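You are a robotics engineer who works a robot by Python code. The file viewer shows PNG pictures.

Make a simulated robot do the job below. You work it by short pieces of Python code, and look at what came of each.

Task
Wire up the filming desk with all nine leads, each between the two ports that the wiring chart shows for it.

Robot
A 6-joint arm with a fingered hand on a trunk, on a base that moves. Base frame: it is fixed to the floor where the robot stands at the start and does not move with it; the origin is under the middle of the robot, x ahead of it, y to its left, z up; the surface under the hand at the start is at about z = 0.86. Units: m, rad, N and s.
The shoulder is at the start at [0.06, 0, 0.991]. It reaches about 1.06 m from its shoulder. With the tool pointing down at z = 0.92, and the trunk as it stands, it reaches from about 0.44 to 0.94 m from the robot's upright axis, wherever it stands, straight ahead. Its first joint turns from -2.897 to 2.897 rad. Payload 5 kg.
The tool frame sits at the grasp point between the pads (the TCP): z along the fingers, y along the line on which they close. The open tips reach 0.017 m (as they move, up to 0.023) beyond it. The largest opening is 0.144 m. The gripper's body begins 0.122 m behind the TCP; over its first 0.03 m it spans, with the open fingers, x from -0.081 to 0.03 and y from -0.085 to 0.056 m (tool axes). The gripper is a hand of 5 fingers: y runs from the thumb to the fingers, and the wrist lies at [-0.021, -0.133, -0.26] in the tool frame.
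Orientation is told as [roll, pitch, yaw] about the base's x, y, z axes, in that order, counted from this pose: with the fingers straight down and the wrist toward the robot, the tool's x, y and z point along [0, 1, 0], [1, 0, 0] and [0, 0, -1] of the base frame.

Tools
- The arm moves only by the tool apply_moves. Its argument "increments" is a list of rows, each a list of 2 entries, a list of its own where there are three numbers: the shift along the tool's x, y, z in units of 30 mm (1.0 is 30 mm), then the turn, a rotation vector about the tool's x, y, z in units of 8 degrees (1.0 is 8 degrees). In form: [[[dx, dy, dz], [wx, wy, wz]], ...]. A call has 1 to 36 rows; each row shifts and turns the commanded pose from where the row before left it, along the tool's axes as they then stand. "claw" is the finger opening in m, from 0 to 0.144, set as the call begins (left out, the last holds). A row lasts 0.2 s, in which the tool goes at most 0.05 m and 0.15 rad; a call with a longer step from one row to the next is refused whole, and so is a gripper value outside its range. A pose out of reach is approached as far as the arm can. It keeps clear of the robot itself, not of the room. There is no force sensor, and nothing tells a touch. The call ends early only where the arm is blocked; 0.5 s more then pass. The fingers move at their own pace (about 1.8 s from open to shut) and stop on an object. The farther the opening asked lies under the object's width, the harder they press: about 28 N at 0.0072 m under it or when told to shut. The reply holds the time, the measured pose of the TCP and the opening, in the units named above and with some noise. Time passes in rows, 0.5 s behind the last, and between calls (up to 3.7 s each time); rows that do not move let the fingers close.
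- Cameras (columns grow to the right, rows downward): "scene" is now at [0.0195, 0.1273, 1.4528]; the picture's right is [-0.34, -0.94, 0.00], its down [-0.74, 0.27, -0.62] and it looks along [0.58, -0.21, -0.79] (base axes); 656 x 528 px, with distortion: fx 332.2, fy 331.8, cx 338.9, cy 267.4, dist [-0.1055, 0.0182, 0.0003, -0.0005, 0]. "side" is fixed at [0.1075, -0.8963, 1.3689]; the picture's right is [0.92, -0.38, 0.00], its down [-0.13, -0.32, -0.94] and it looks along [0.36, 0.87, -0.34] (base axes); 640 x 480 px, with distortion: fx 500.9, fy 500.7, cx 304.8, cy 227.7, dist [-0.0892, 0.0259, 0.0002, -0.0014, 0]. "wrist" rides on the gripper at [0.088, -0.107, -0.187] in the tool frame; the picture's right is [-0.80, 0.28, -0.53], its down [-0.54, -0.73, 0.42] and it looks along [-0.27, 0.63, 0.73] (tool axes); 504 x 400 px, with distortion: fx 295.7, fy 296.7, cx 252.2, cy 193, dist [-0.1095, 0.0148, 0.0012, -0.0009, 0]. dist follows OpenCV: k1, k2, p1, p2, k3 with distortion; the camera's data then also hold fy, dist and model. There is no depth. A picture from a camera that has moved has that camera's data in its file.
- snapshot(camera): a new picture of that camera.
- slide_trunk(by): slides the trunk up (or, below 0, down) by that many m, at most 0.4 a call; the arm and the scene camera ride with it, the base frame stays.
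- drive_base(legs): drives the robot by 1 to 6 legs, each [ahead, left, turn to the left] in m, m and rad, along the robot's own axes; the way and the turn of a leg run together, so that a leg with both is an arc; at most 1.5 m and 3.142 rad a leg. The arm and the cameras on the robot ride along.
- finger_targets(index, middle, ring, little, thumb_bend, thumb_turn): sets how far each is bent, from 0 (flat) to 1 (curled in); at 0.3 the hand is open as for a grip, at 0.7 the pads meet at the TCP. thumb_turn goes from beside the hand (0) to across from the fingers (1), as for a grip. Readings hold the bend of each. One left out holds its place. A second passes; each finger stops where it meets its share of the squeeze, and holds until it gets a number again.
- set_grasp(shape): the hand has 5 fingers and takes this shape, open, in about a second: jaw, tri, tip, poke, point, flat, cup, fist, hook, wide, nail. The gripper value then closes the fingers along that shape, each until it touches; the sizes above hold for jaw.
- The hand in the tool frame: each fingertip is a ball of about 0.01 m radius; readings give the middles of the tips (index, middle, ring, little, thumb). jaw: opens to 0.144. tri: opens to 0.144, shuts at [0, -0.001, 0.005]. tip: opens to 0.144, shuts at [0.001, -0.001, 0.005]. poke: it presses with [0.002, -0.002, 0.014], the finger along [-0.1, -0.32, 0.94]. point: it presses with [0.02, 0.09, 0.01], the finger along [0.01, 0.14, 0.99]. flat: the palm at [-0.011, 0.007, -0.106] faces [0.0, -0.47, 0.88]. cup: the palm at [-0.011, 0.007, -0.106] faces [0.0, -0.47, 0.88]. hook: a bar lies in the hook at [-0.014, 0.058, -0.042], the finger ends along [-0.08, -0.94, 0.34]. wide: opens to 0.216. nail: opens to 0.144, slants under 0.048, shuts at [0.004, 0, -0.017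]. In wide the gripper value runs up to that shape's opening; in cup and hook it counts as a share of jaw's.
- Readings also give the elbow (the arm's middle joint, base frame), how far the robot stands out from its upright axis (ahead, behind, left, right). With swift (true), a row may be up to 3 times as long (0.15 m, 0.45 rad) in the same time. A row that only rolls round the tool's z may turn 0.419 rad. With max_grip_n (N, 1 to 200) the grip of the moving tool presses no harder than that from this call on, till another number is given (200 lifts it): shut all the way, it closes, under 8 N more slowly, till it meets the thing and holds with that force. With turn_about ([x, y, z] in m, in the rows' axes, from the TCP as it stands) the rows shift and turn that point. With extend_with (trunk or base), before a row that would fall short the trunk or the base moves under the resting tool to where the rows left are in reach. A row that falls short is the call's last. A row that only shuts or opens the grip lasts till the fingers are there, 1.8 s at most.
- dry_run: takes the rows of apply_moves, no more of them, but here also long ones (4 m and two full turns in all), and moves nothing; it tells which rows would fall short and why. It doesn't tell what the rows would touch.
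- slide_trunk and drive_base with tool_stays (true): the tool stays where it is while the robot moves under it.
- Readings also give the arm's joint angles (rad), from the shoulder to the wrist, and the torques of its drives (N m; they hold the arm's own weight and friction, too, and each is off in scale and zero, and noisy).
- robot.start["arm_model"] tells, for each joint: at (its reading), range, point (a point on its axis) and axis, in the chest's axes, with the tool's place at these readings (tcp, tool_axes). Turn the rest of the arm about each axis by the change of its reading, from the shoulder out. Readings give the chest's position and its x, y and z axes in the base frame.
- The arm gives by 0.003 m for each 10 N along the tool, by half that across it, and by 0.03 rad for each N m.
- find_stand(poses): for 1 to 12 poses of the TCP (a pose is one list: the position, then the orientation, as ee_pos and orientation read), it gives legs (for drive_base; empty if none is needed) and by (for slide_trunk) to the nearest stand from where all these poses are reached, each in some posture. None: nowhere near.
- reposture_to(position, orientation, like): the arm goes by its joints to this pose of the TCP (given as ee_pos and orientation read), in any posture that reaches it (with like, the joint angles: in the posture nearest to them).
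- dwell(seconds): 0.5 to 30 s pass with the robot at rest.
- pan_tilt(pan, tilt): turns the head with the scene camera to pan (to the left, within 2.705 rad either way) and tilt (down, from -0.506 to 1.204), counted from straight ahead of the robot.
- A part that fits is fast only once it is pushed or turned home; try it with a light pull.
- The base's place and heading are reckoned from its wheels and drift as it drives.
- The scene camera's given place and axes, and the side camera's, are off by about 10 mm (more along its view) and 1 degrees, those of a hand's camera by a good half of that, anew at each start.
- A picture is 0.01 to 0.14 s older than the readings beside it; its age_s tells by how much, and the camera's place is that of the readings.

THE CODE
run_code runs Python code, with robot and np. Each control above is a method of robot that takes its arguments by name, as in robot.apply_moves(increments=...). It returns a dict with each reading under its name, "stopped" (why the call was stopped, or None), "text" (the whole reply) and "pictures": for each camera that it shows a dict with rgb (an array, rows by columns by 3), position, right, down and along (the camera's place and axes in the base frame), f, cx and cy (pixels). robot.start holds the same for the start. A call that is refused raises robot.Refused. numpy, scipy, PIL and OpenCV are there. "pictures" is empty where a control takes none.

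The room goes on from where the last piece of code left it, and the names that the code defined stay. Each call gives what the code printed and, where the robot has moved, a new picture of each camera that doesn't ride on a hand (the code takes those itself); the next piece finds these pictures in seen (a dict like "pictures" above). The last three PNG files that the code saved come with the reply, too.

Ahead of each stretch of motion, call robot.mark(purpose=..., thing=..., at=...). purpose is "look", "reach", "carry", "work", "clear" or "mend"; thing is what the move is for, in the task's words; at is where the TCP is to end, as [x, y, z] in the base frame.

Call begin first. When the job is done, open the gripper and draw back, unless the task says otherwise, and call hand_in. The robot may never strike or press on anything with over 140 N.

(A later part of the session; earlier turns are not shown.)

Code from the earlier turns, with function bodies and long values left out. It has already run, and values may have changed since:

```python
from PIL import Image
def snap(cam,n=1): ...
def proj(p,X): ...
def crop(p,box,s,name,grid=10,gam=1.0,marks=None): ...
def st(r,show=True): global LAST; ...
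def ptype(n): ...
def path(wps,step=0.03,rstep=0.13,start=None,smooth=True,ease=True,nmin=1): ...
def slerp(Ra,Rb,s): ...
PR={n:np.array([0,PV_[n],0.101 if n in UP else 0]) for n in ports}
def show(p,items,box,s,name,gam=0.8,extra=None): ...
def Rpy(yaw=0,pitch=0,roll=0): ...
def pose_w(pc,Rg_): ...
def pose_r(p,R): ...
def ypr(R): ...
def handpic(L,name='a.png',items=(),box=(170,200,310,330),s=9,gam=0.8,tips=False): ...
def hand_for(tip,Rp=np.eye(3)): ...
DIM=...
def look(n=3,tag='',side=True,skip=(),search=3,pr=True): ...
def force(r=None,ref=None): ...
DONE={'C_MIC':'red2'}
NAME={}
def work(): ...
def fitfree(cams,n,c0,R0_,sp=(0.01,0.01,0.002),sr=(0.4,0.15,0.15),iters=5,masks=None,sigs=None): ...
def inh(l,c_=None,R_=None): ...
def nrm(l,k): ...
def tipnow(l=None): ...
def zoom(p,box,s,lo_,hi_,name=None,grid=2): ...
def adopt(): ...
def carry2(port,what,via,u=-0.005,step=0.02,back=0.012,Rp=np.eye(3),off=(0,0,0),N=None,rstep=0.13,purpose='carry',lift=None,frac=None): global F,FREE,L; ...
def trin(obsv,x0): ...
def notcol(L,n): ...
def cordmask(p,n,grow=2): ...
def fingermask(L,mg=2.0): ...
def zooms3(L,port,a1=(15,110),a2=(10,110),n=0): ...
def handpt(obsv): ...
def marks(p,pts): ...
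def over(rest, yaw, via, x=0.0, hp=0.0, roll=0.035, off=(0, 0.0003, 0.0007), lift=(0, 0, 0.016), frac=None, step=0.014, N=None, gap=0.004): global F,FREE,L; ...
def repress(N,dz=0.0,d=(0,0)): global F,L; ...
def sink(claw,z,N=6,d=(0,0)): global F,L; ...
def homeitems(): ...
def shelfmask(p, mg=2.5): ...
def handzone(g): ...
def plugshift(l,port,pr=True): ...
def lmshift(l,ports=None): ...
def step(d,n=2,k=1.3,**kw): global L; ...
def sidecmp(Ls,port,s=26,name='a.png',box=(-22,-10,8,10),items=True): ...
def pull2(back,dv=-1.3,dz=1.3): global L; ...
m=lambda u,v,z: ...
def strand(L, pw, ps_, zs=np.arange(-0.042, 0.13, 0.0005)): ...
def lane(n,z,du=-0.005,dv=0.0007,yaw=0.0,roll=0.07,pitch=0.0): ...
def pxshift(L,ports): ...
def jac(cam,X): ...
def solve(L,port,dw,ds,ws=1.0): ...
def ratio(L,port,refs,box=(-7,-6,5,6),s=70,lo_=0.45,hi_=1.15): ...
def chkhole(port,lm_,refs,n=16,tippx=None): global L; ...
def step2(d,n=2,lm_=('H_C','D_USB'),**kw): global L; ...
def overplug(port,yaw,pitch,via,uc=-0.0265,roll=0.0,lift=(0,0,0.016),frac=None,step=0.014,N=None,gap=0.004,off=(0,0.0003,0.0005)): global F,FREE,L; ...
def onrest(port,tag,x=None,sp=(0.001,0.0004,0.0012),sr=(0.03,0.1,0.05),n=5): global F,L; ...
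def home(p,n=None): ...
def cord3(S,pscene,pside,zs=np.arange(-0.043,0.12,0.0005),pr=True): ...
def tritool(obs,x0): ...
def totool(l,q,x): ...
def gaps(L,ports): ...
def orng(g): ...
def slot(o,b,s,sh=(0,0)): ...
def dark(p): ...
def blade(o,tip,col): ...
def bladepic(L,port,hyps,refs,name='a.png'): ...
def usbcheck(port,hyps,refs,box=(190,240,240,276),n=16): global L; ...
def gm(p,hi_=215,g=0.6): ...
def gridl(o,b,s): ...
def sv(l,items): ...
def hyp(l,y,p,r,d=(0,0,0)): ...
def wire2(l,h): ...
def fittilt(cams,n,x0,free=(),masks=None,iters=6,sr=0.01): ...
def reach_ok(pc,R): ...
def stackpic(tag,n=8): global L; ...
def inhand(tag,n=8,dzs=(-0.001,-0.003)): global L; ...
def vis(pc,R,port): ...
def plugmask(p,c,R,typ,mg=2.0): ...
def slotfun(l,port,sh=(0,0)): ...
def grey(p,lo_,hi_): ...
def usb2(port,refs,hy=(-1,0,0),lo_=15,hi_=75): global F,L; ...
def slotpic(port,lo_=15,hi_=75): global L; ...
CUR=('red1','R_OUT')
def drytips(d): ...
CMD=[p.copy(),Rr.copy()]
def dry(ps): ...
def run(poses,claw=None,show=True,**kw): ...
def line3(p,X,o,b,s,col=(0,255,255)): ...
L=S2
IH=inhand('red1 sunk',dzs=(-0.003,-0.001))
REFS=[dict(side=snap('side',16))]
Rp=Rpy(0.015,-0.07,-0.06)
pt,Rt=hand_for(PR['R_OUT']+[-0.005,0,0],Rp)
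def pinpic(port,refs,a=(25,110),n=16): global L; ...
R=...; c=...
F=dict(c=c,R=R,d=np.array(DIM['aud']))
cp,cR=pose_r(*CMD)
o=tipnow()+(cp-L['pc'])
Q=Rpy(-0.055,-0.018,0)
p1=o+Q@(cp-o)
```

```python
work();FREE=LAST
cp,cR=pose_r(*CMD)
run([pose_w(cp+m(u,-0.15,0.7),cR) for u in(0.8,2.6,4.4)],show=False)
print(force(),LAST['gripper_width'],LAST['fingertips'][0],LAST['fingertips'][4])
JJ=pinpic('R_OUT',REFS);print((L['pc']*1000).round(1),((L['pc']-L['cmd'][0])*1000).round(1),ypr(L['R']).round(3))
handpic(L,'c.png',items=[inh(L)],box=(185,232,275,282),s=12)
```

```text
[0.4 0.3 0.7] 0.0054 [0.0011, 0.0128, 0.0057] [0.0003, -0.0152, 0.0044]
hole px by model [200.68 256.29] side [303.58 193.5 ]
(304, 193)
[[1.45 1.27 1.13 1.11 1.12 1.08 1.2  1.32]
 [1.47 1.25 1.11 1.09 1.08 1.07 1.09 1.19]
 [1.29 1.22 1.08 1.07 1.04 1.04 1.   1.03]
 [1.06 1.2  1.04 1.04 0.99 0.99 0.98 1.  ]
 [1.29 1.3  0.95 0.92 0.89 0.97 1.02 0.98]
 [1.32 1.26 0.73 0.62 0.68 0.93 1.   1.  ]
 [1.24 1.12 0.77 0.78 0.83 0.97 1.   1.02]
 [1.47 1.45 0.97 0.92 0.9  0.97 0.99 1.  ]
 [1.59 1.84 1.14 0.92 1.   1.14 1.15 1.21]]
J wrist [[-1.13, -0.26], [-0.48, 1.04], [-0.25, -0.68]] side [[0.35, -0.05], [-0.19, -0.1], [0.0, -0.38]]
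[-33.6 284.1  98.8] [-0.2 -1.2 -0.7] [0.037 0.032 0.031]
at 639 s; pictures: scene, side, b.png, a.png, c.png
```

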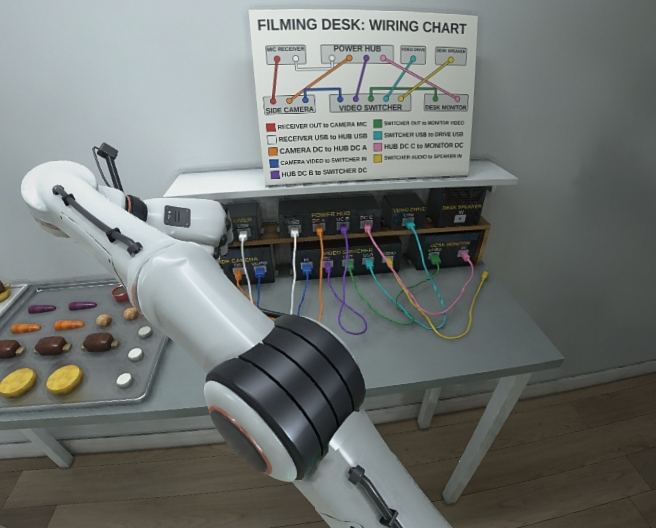

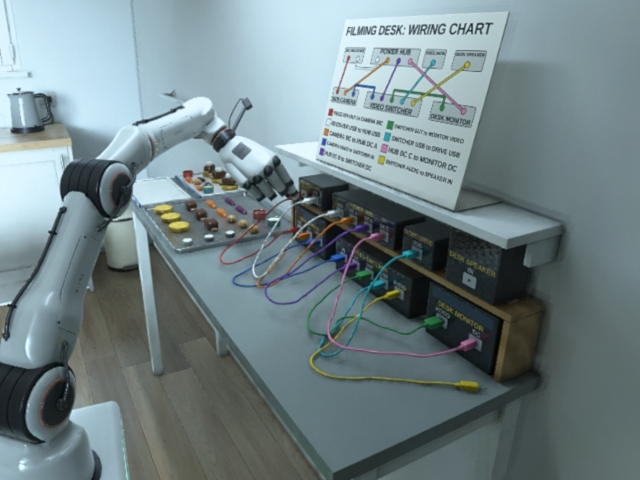

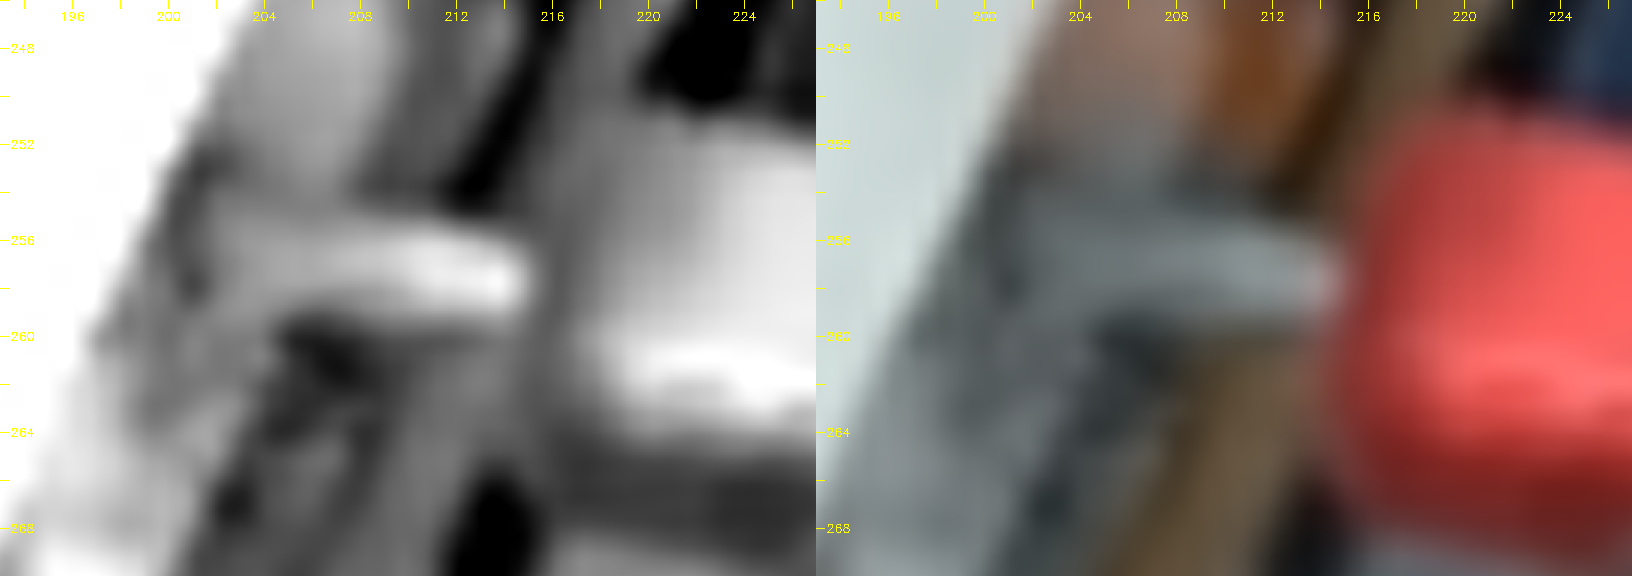

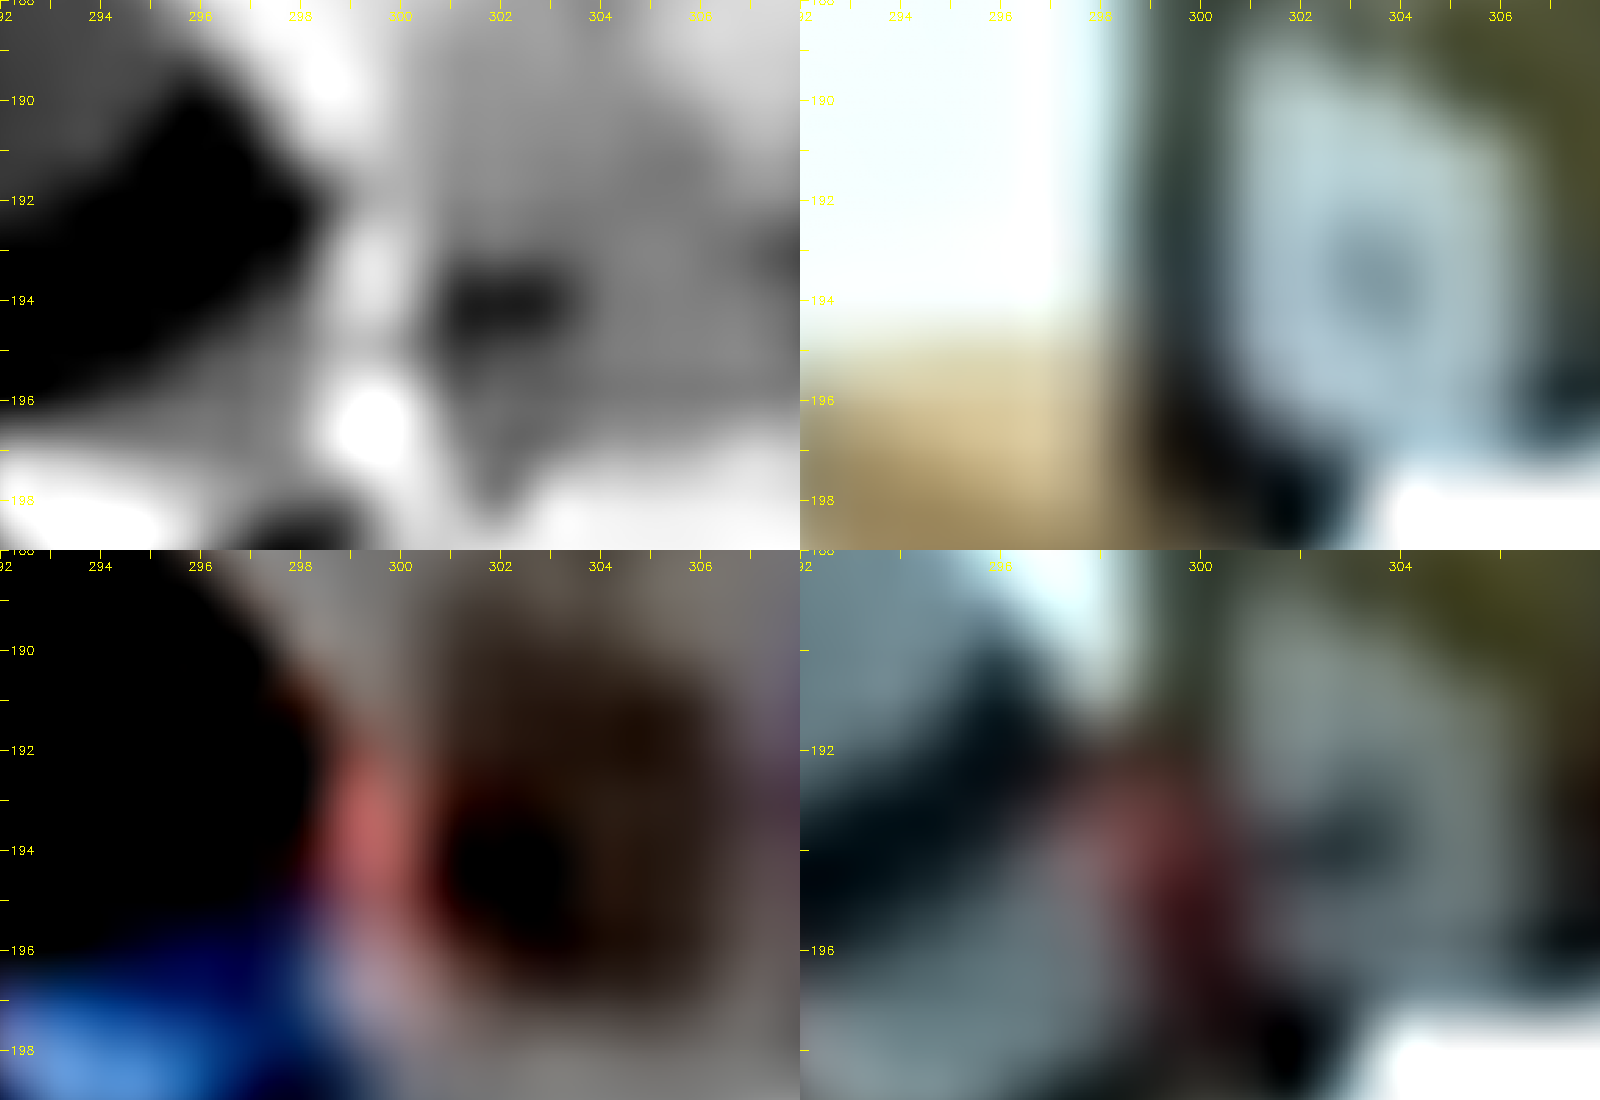

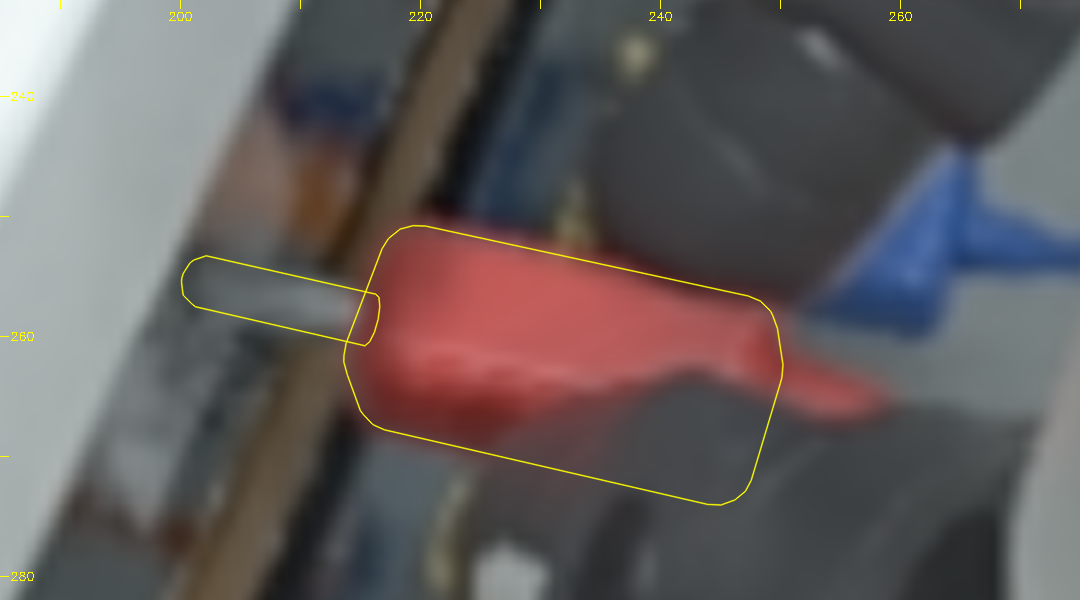

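```python
cp,cR=pose_r(*CMD);o=tipnow()+(cp-L['pc'])-m(2,0,0);Q=Rpy(-0.035,0.015,0);p1=o+Q@(cp-o);print((p1-cp)*1000)
run([pose_w(cp+(p1-cp)*f+m(u,0.1*f,-0.2*f),slerp(cR,Q@cR,f)) for u,f in((1.5,0.5),(3.5,1),(6,1))],show=False)
def portpic(k=1.4):
    global L
    L=look(10,CUR[0]+' push',skip=tuple(DONE)+(CUR[1],));print('force',force(),'cmd',(L['cmd'][0]*1000).round(1),LAST['fingertips'][0],LAST['fingertips'][4])
    L['side']['rgb']=snap('side',16)['rgb'];b=proj(L['side'],PR[CUR[1]])[0].round()
    o1=np.vstack([show(nrm(L,k),y,(195,238,275,280),10,None,0.8) for y in([inh(L)],[])]);o2=zoom(L['side'],(b[0]-21,b[1]-14,b[0]+7,b[1]+14),30,10,150)
    Image.fromarray(np.hstack([o1[:840],o2[:840]])).save('b.png')
portpic()
```

```text
[0.0225 1.1906 0.5104]
look red1 push 0 ports; pinch [-29.1 285.7 101.2] ypr [-0.001  0.046  0.031] | vs cmd [-1.8 -0.9  1.4] [0.002 0.002 0.001] tipdist 27.1
force [6.5 1.8 0.6] cmd [-27.3 286.6  99.8] [0.0016, 0.013, 0.0057] [-0.0004, -0.014, 0.0047]
at 640 s; pictures: scene, side, b.png
```

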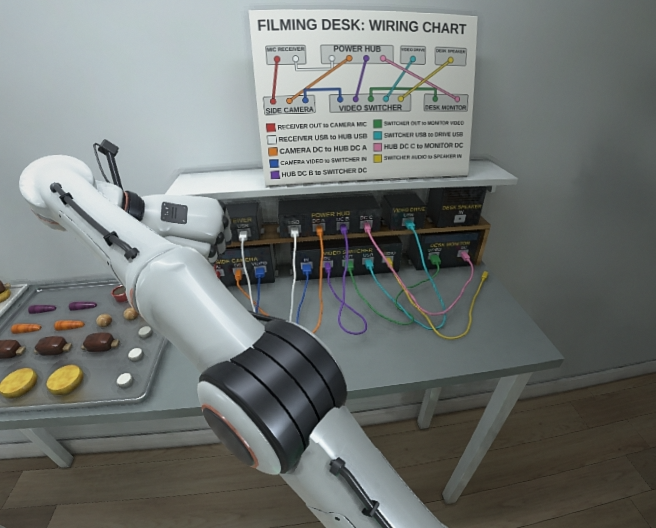

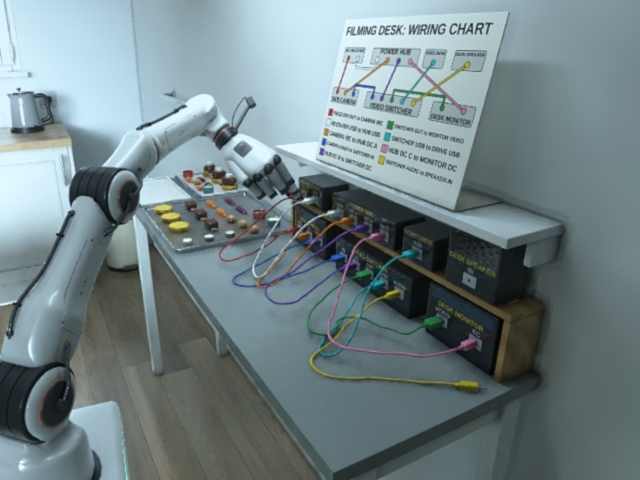

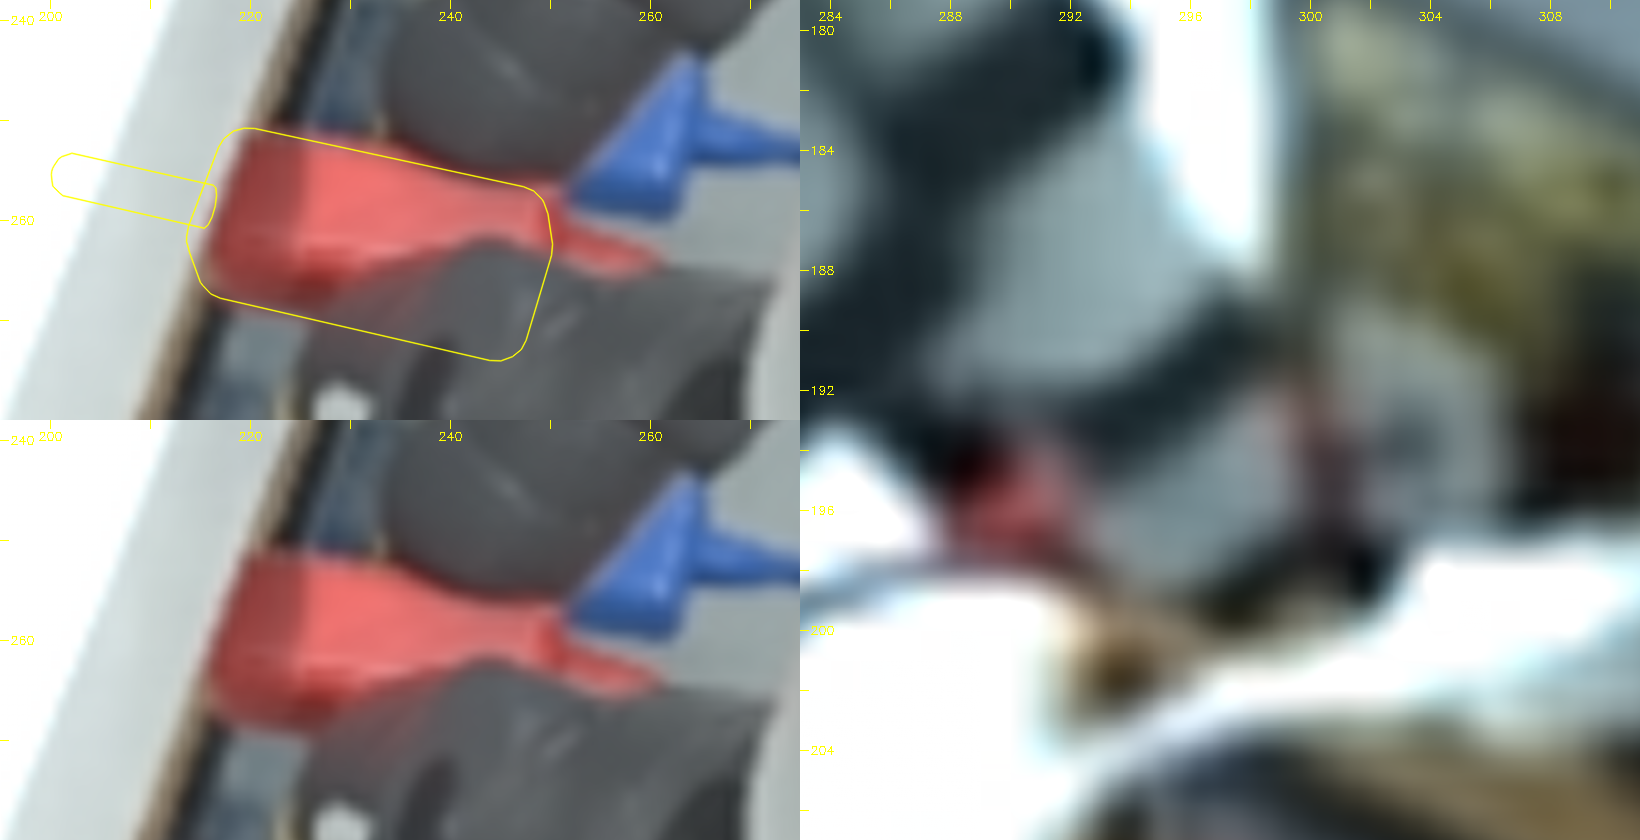

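```python
def push3(d,n=3,k=1.4,**kw):
    cp,cR=pose_r(*CMD);d=np.array(d,float)/1000
    run([pose_w(cp+d*(i+1)/n,cR) for i in range(n)],show=False,**kw);portpic(k)
push3((6.5,0.0,-0.8))
```

```text
look red1 push 0 ports; pinch [-26.4 285.5 101.4] ypr [-0.003  0.048  0.031] | vs cmd [-5.5 -1.2  2.4] [-0.     0.003  0.001] tipdist 27.1
force [12.7  2.  -1.6] cmd [-20.8 286.6  99. ] [0.0016, 0.013, 0.0057] [-0.0019, -0.0138, 0.0044]
at 641 s; pictures: scene, side, b.png
```

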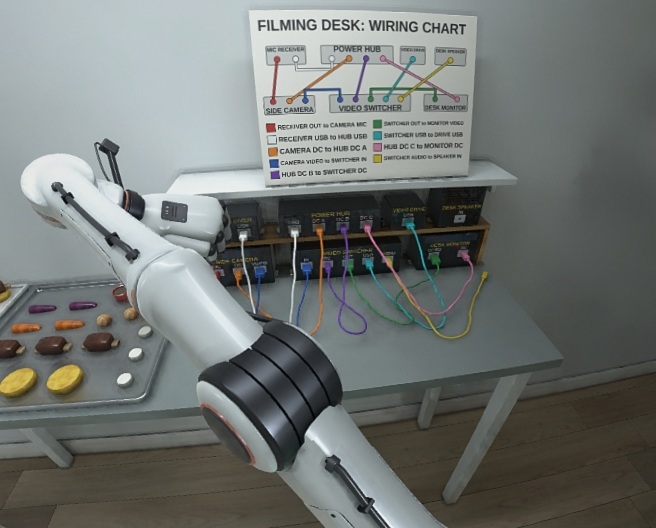

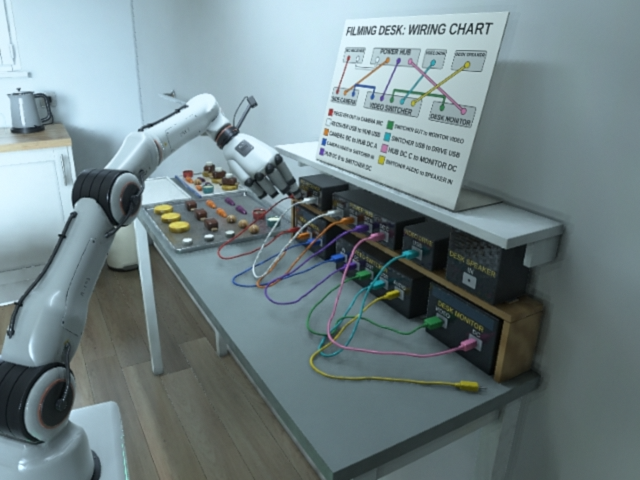

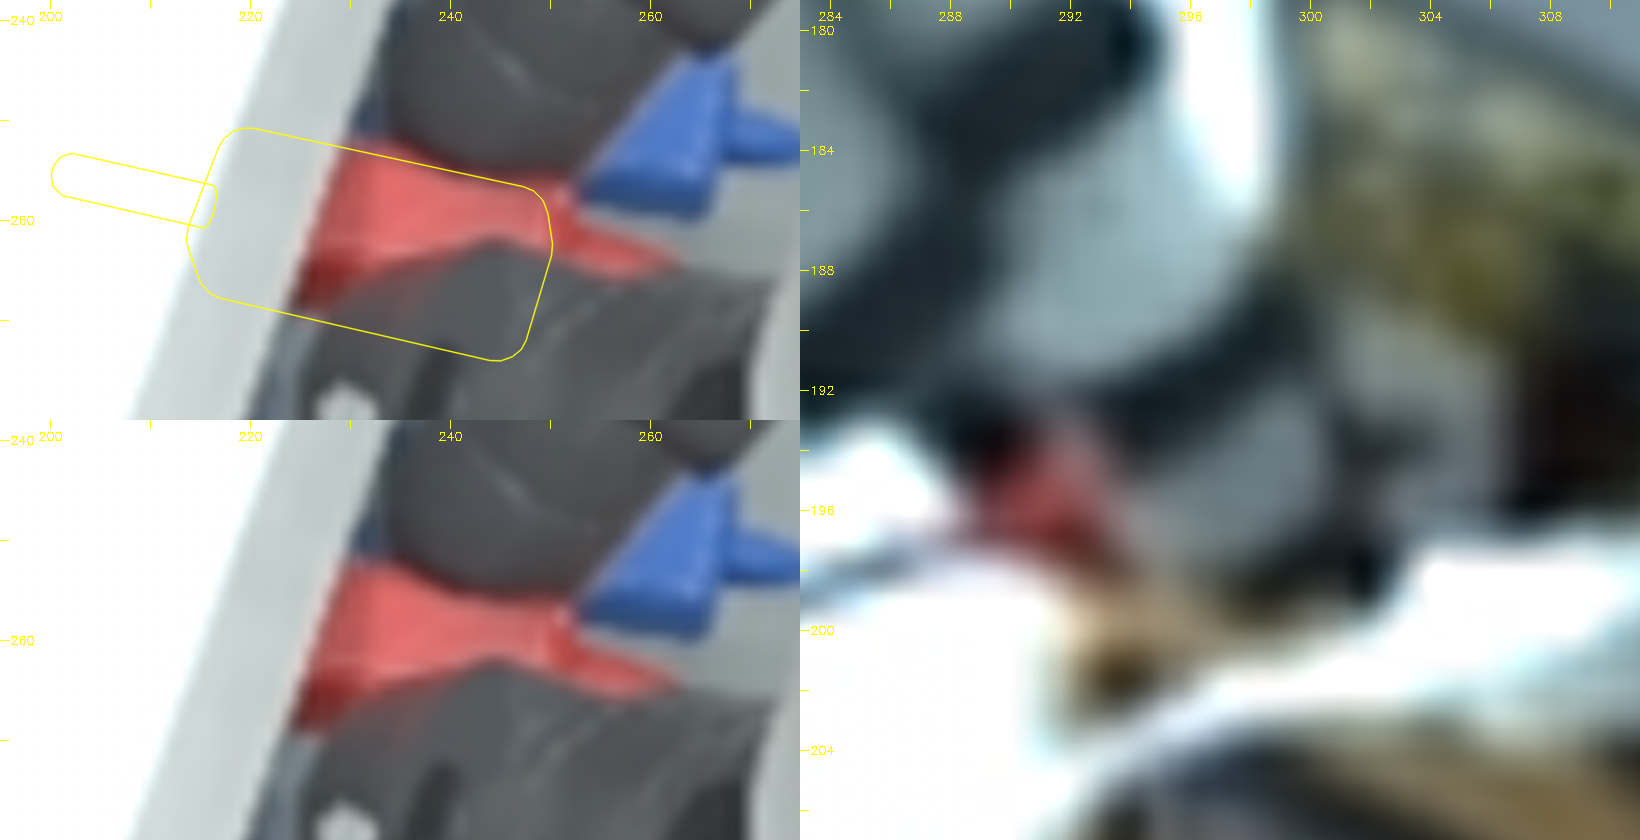

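```python
push3((6,-0.3,-0.4))
show(nrm(L,1.3),[],(150,100,420,400),4,'a.png',0.8)
```

```text
look red1 push 0 ports; pinch [-21.8 288.1 103.2] ypr [-0.001  0.046  0.033] | vs cmd [-7.   1.8  4.6] [0.002 0.001 0.003] tipdist 27.1
force [14.9  1.1 -3.2] cmd [-14.8 286.3  98.6] [0.0016, 0.013, 0.0057] [-0.0036, -0.0135, 0.0041]
at 642 s; pictures: scene, side, b.png, a.png
```

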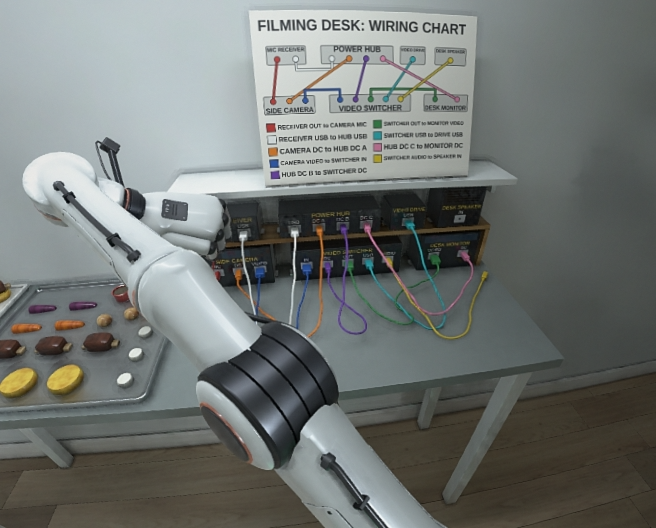

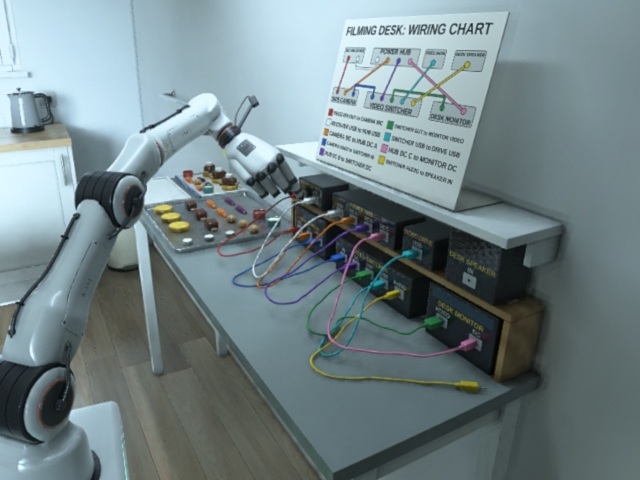

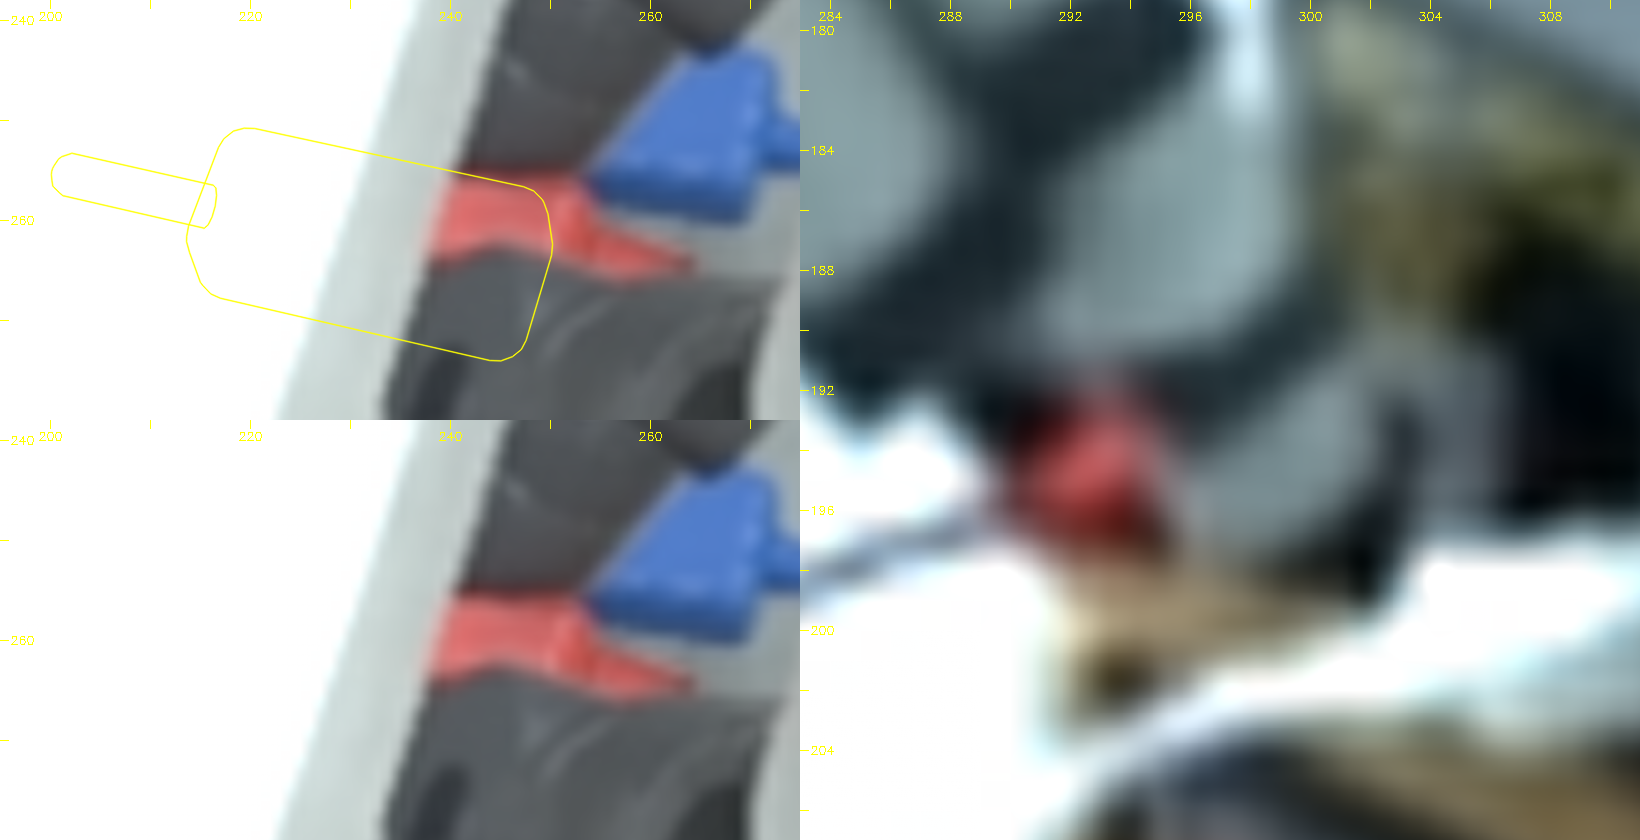

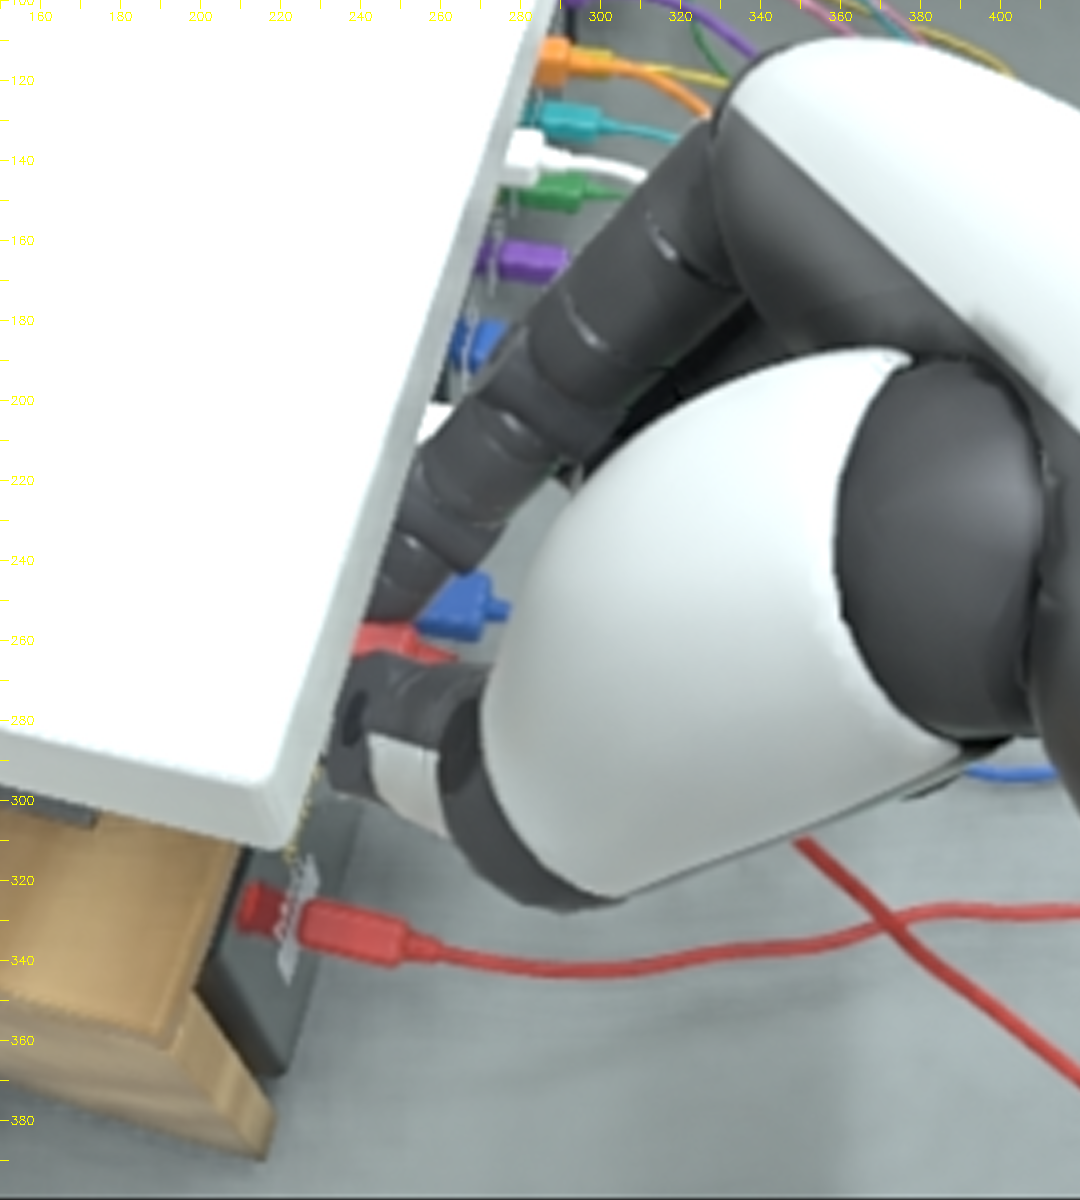

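```python
La=L
push3((3.2,0.0,-0.2),n=2);Lb=L
def sidez(l,port,bx=(-20,-9,6,7),s=30,a=(10,170)):
    b=proj(l['side'],PR[port])[0].round();return zoom(l['side'],np.tile(b,2)+bx,s,*a)
Image.fromarray(np.vstack([np.hstack([show(nrm(l,1.3),[],(225,238,290,278),12,None,0.8) for l in(La,Lb)]),np.hstack([sidez(l,'R_OUT') for l in(La,Lb)])])).save('a.png')
for l in(La,Lb):
    print(pxshift(l,('C_MIC','C_VID')))
```

```text
look red1 push 0 ports; pinch [-19.2 286.1 102.2] ypr [-0.001  0.048  0.033] | vs cmd [-7.6 -0.3  3.8] [0.002 0.004 0.003] tipdist 27.1
force [16.9  0.8 -3.7] cmd [-11.6 286.3  98.4] [0.0016, 0.013, 0.0057] [-0.0036, -0.0135, 0.0041]
C_MIC [-0.04  0.46]
[[-0.0434  0.4579]]
C_MIC [ 1.41 -0.89]
[[ 1.406 -0.893]]
at 643 s; pictures: scene, side, b.png, a.png
```

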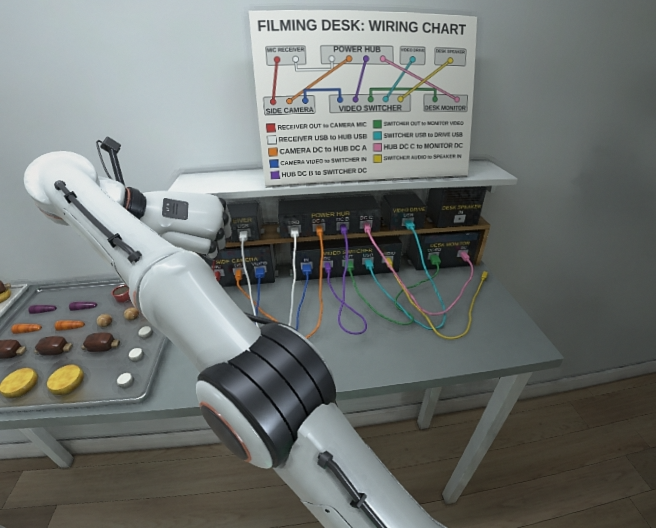

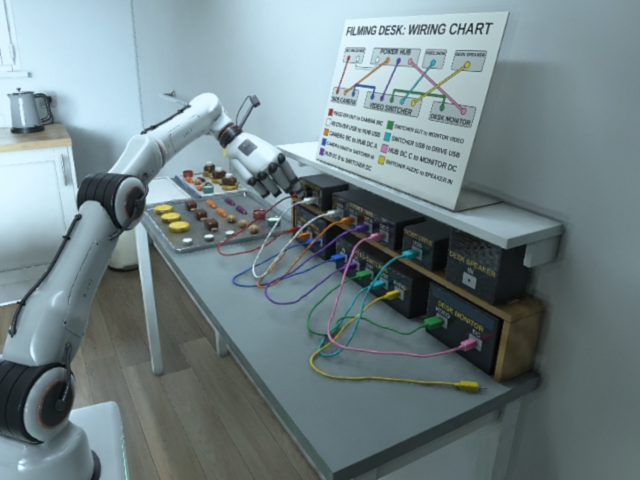

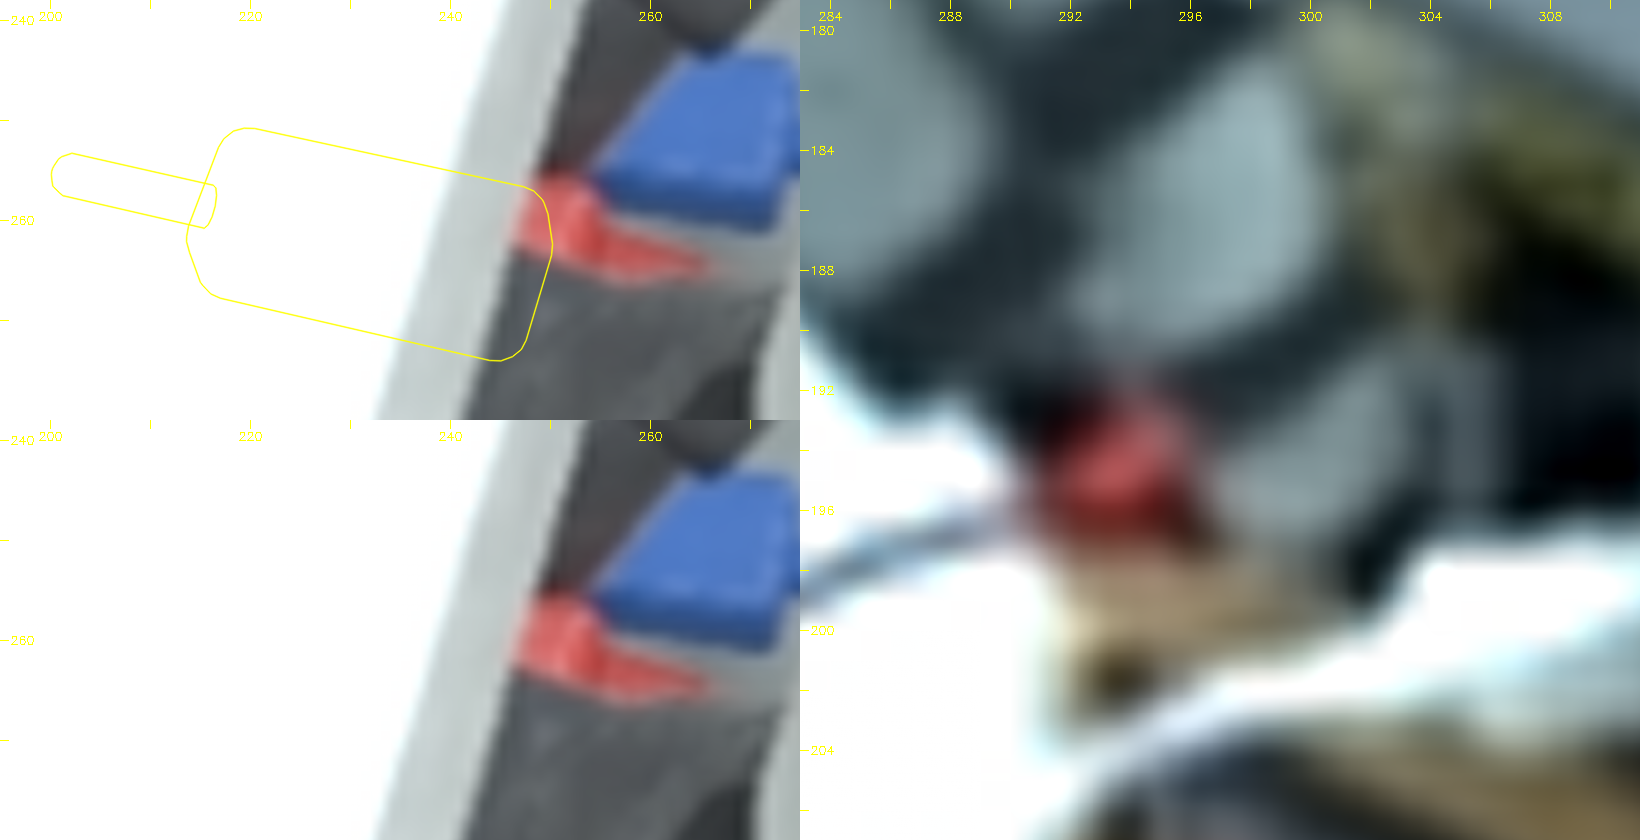

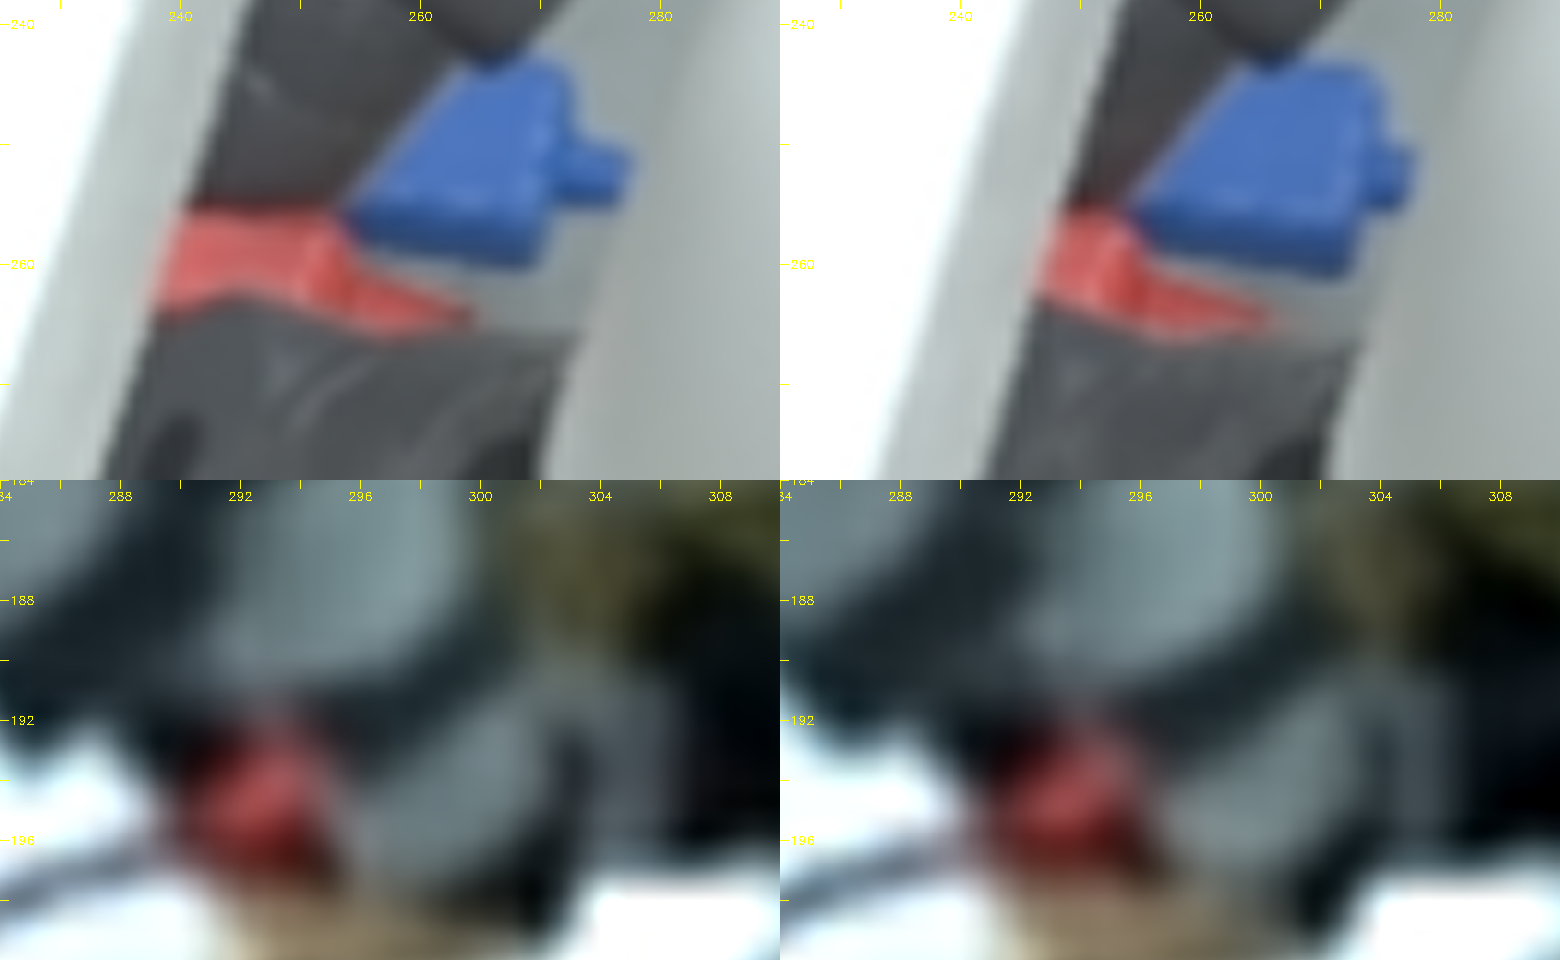

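```python
def homepic(l,port,n_,sh=(0,0),name='a.png'):
    typ=ptype(n_);x=(PR[port]-[DIM[typ][0]/2+0.0002,0,0],np.eye(3),typ)
    p=nrm(l,1.3);p['cx']=p['cx']+sh[0];p['cy']=p['cy']+sh[1]
    b=proj(l['side'],PR[port])[0].round();ps_=dict(l['side']);ps_['rgb']=np.clip(ps_['rgb']*1.5,0,255)
    Image.fromarray(np.hstack([show(p,[x],(215,238,275,283),13,None,0.8),show(ps_,[x],(b[0]-20,b[1]-9,b[0]+6,b[1]+10.5),30,None,0.8)])).save(name)
homepic(Lb,'R_OUT','red1',(1.9,-1.2),'a.png');homepic(La,'R_OUT','red1',(0,0.6),'b.png')
it=[(PR[p_]-[DIM[ptype(DONE[p_])][0]/2+0.0002,0,0],np.eye(3),ptype(DONE[p_])) for p_ in('C_MIC','C_VID','W_DC','H_USB','W_OUT','W_USB')]
show(nrm(Lb,1.3),it,(200,110,320,350),6,'c.png',0.8)
```

```text
at 643 s; pictures: a.png, b.png, c.png
```

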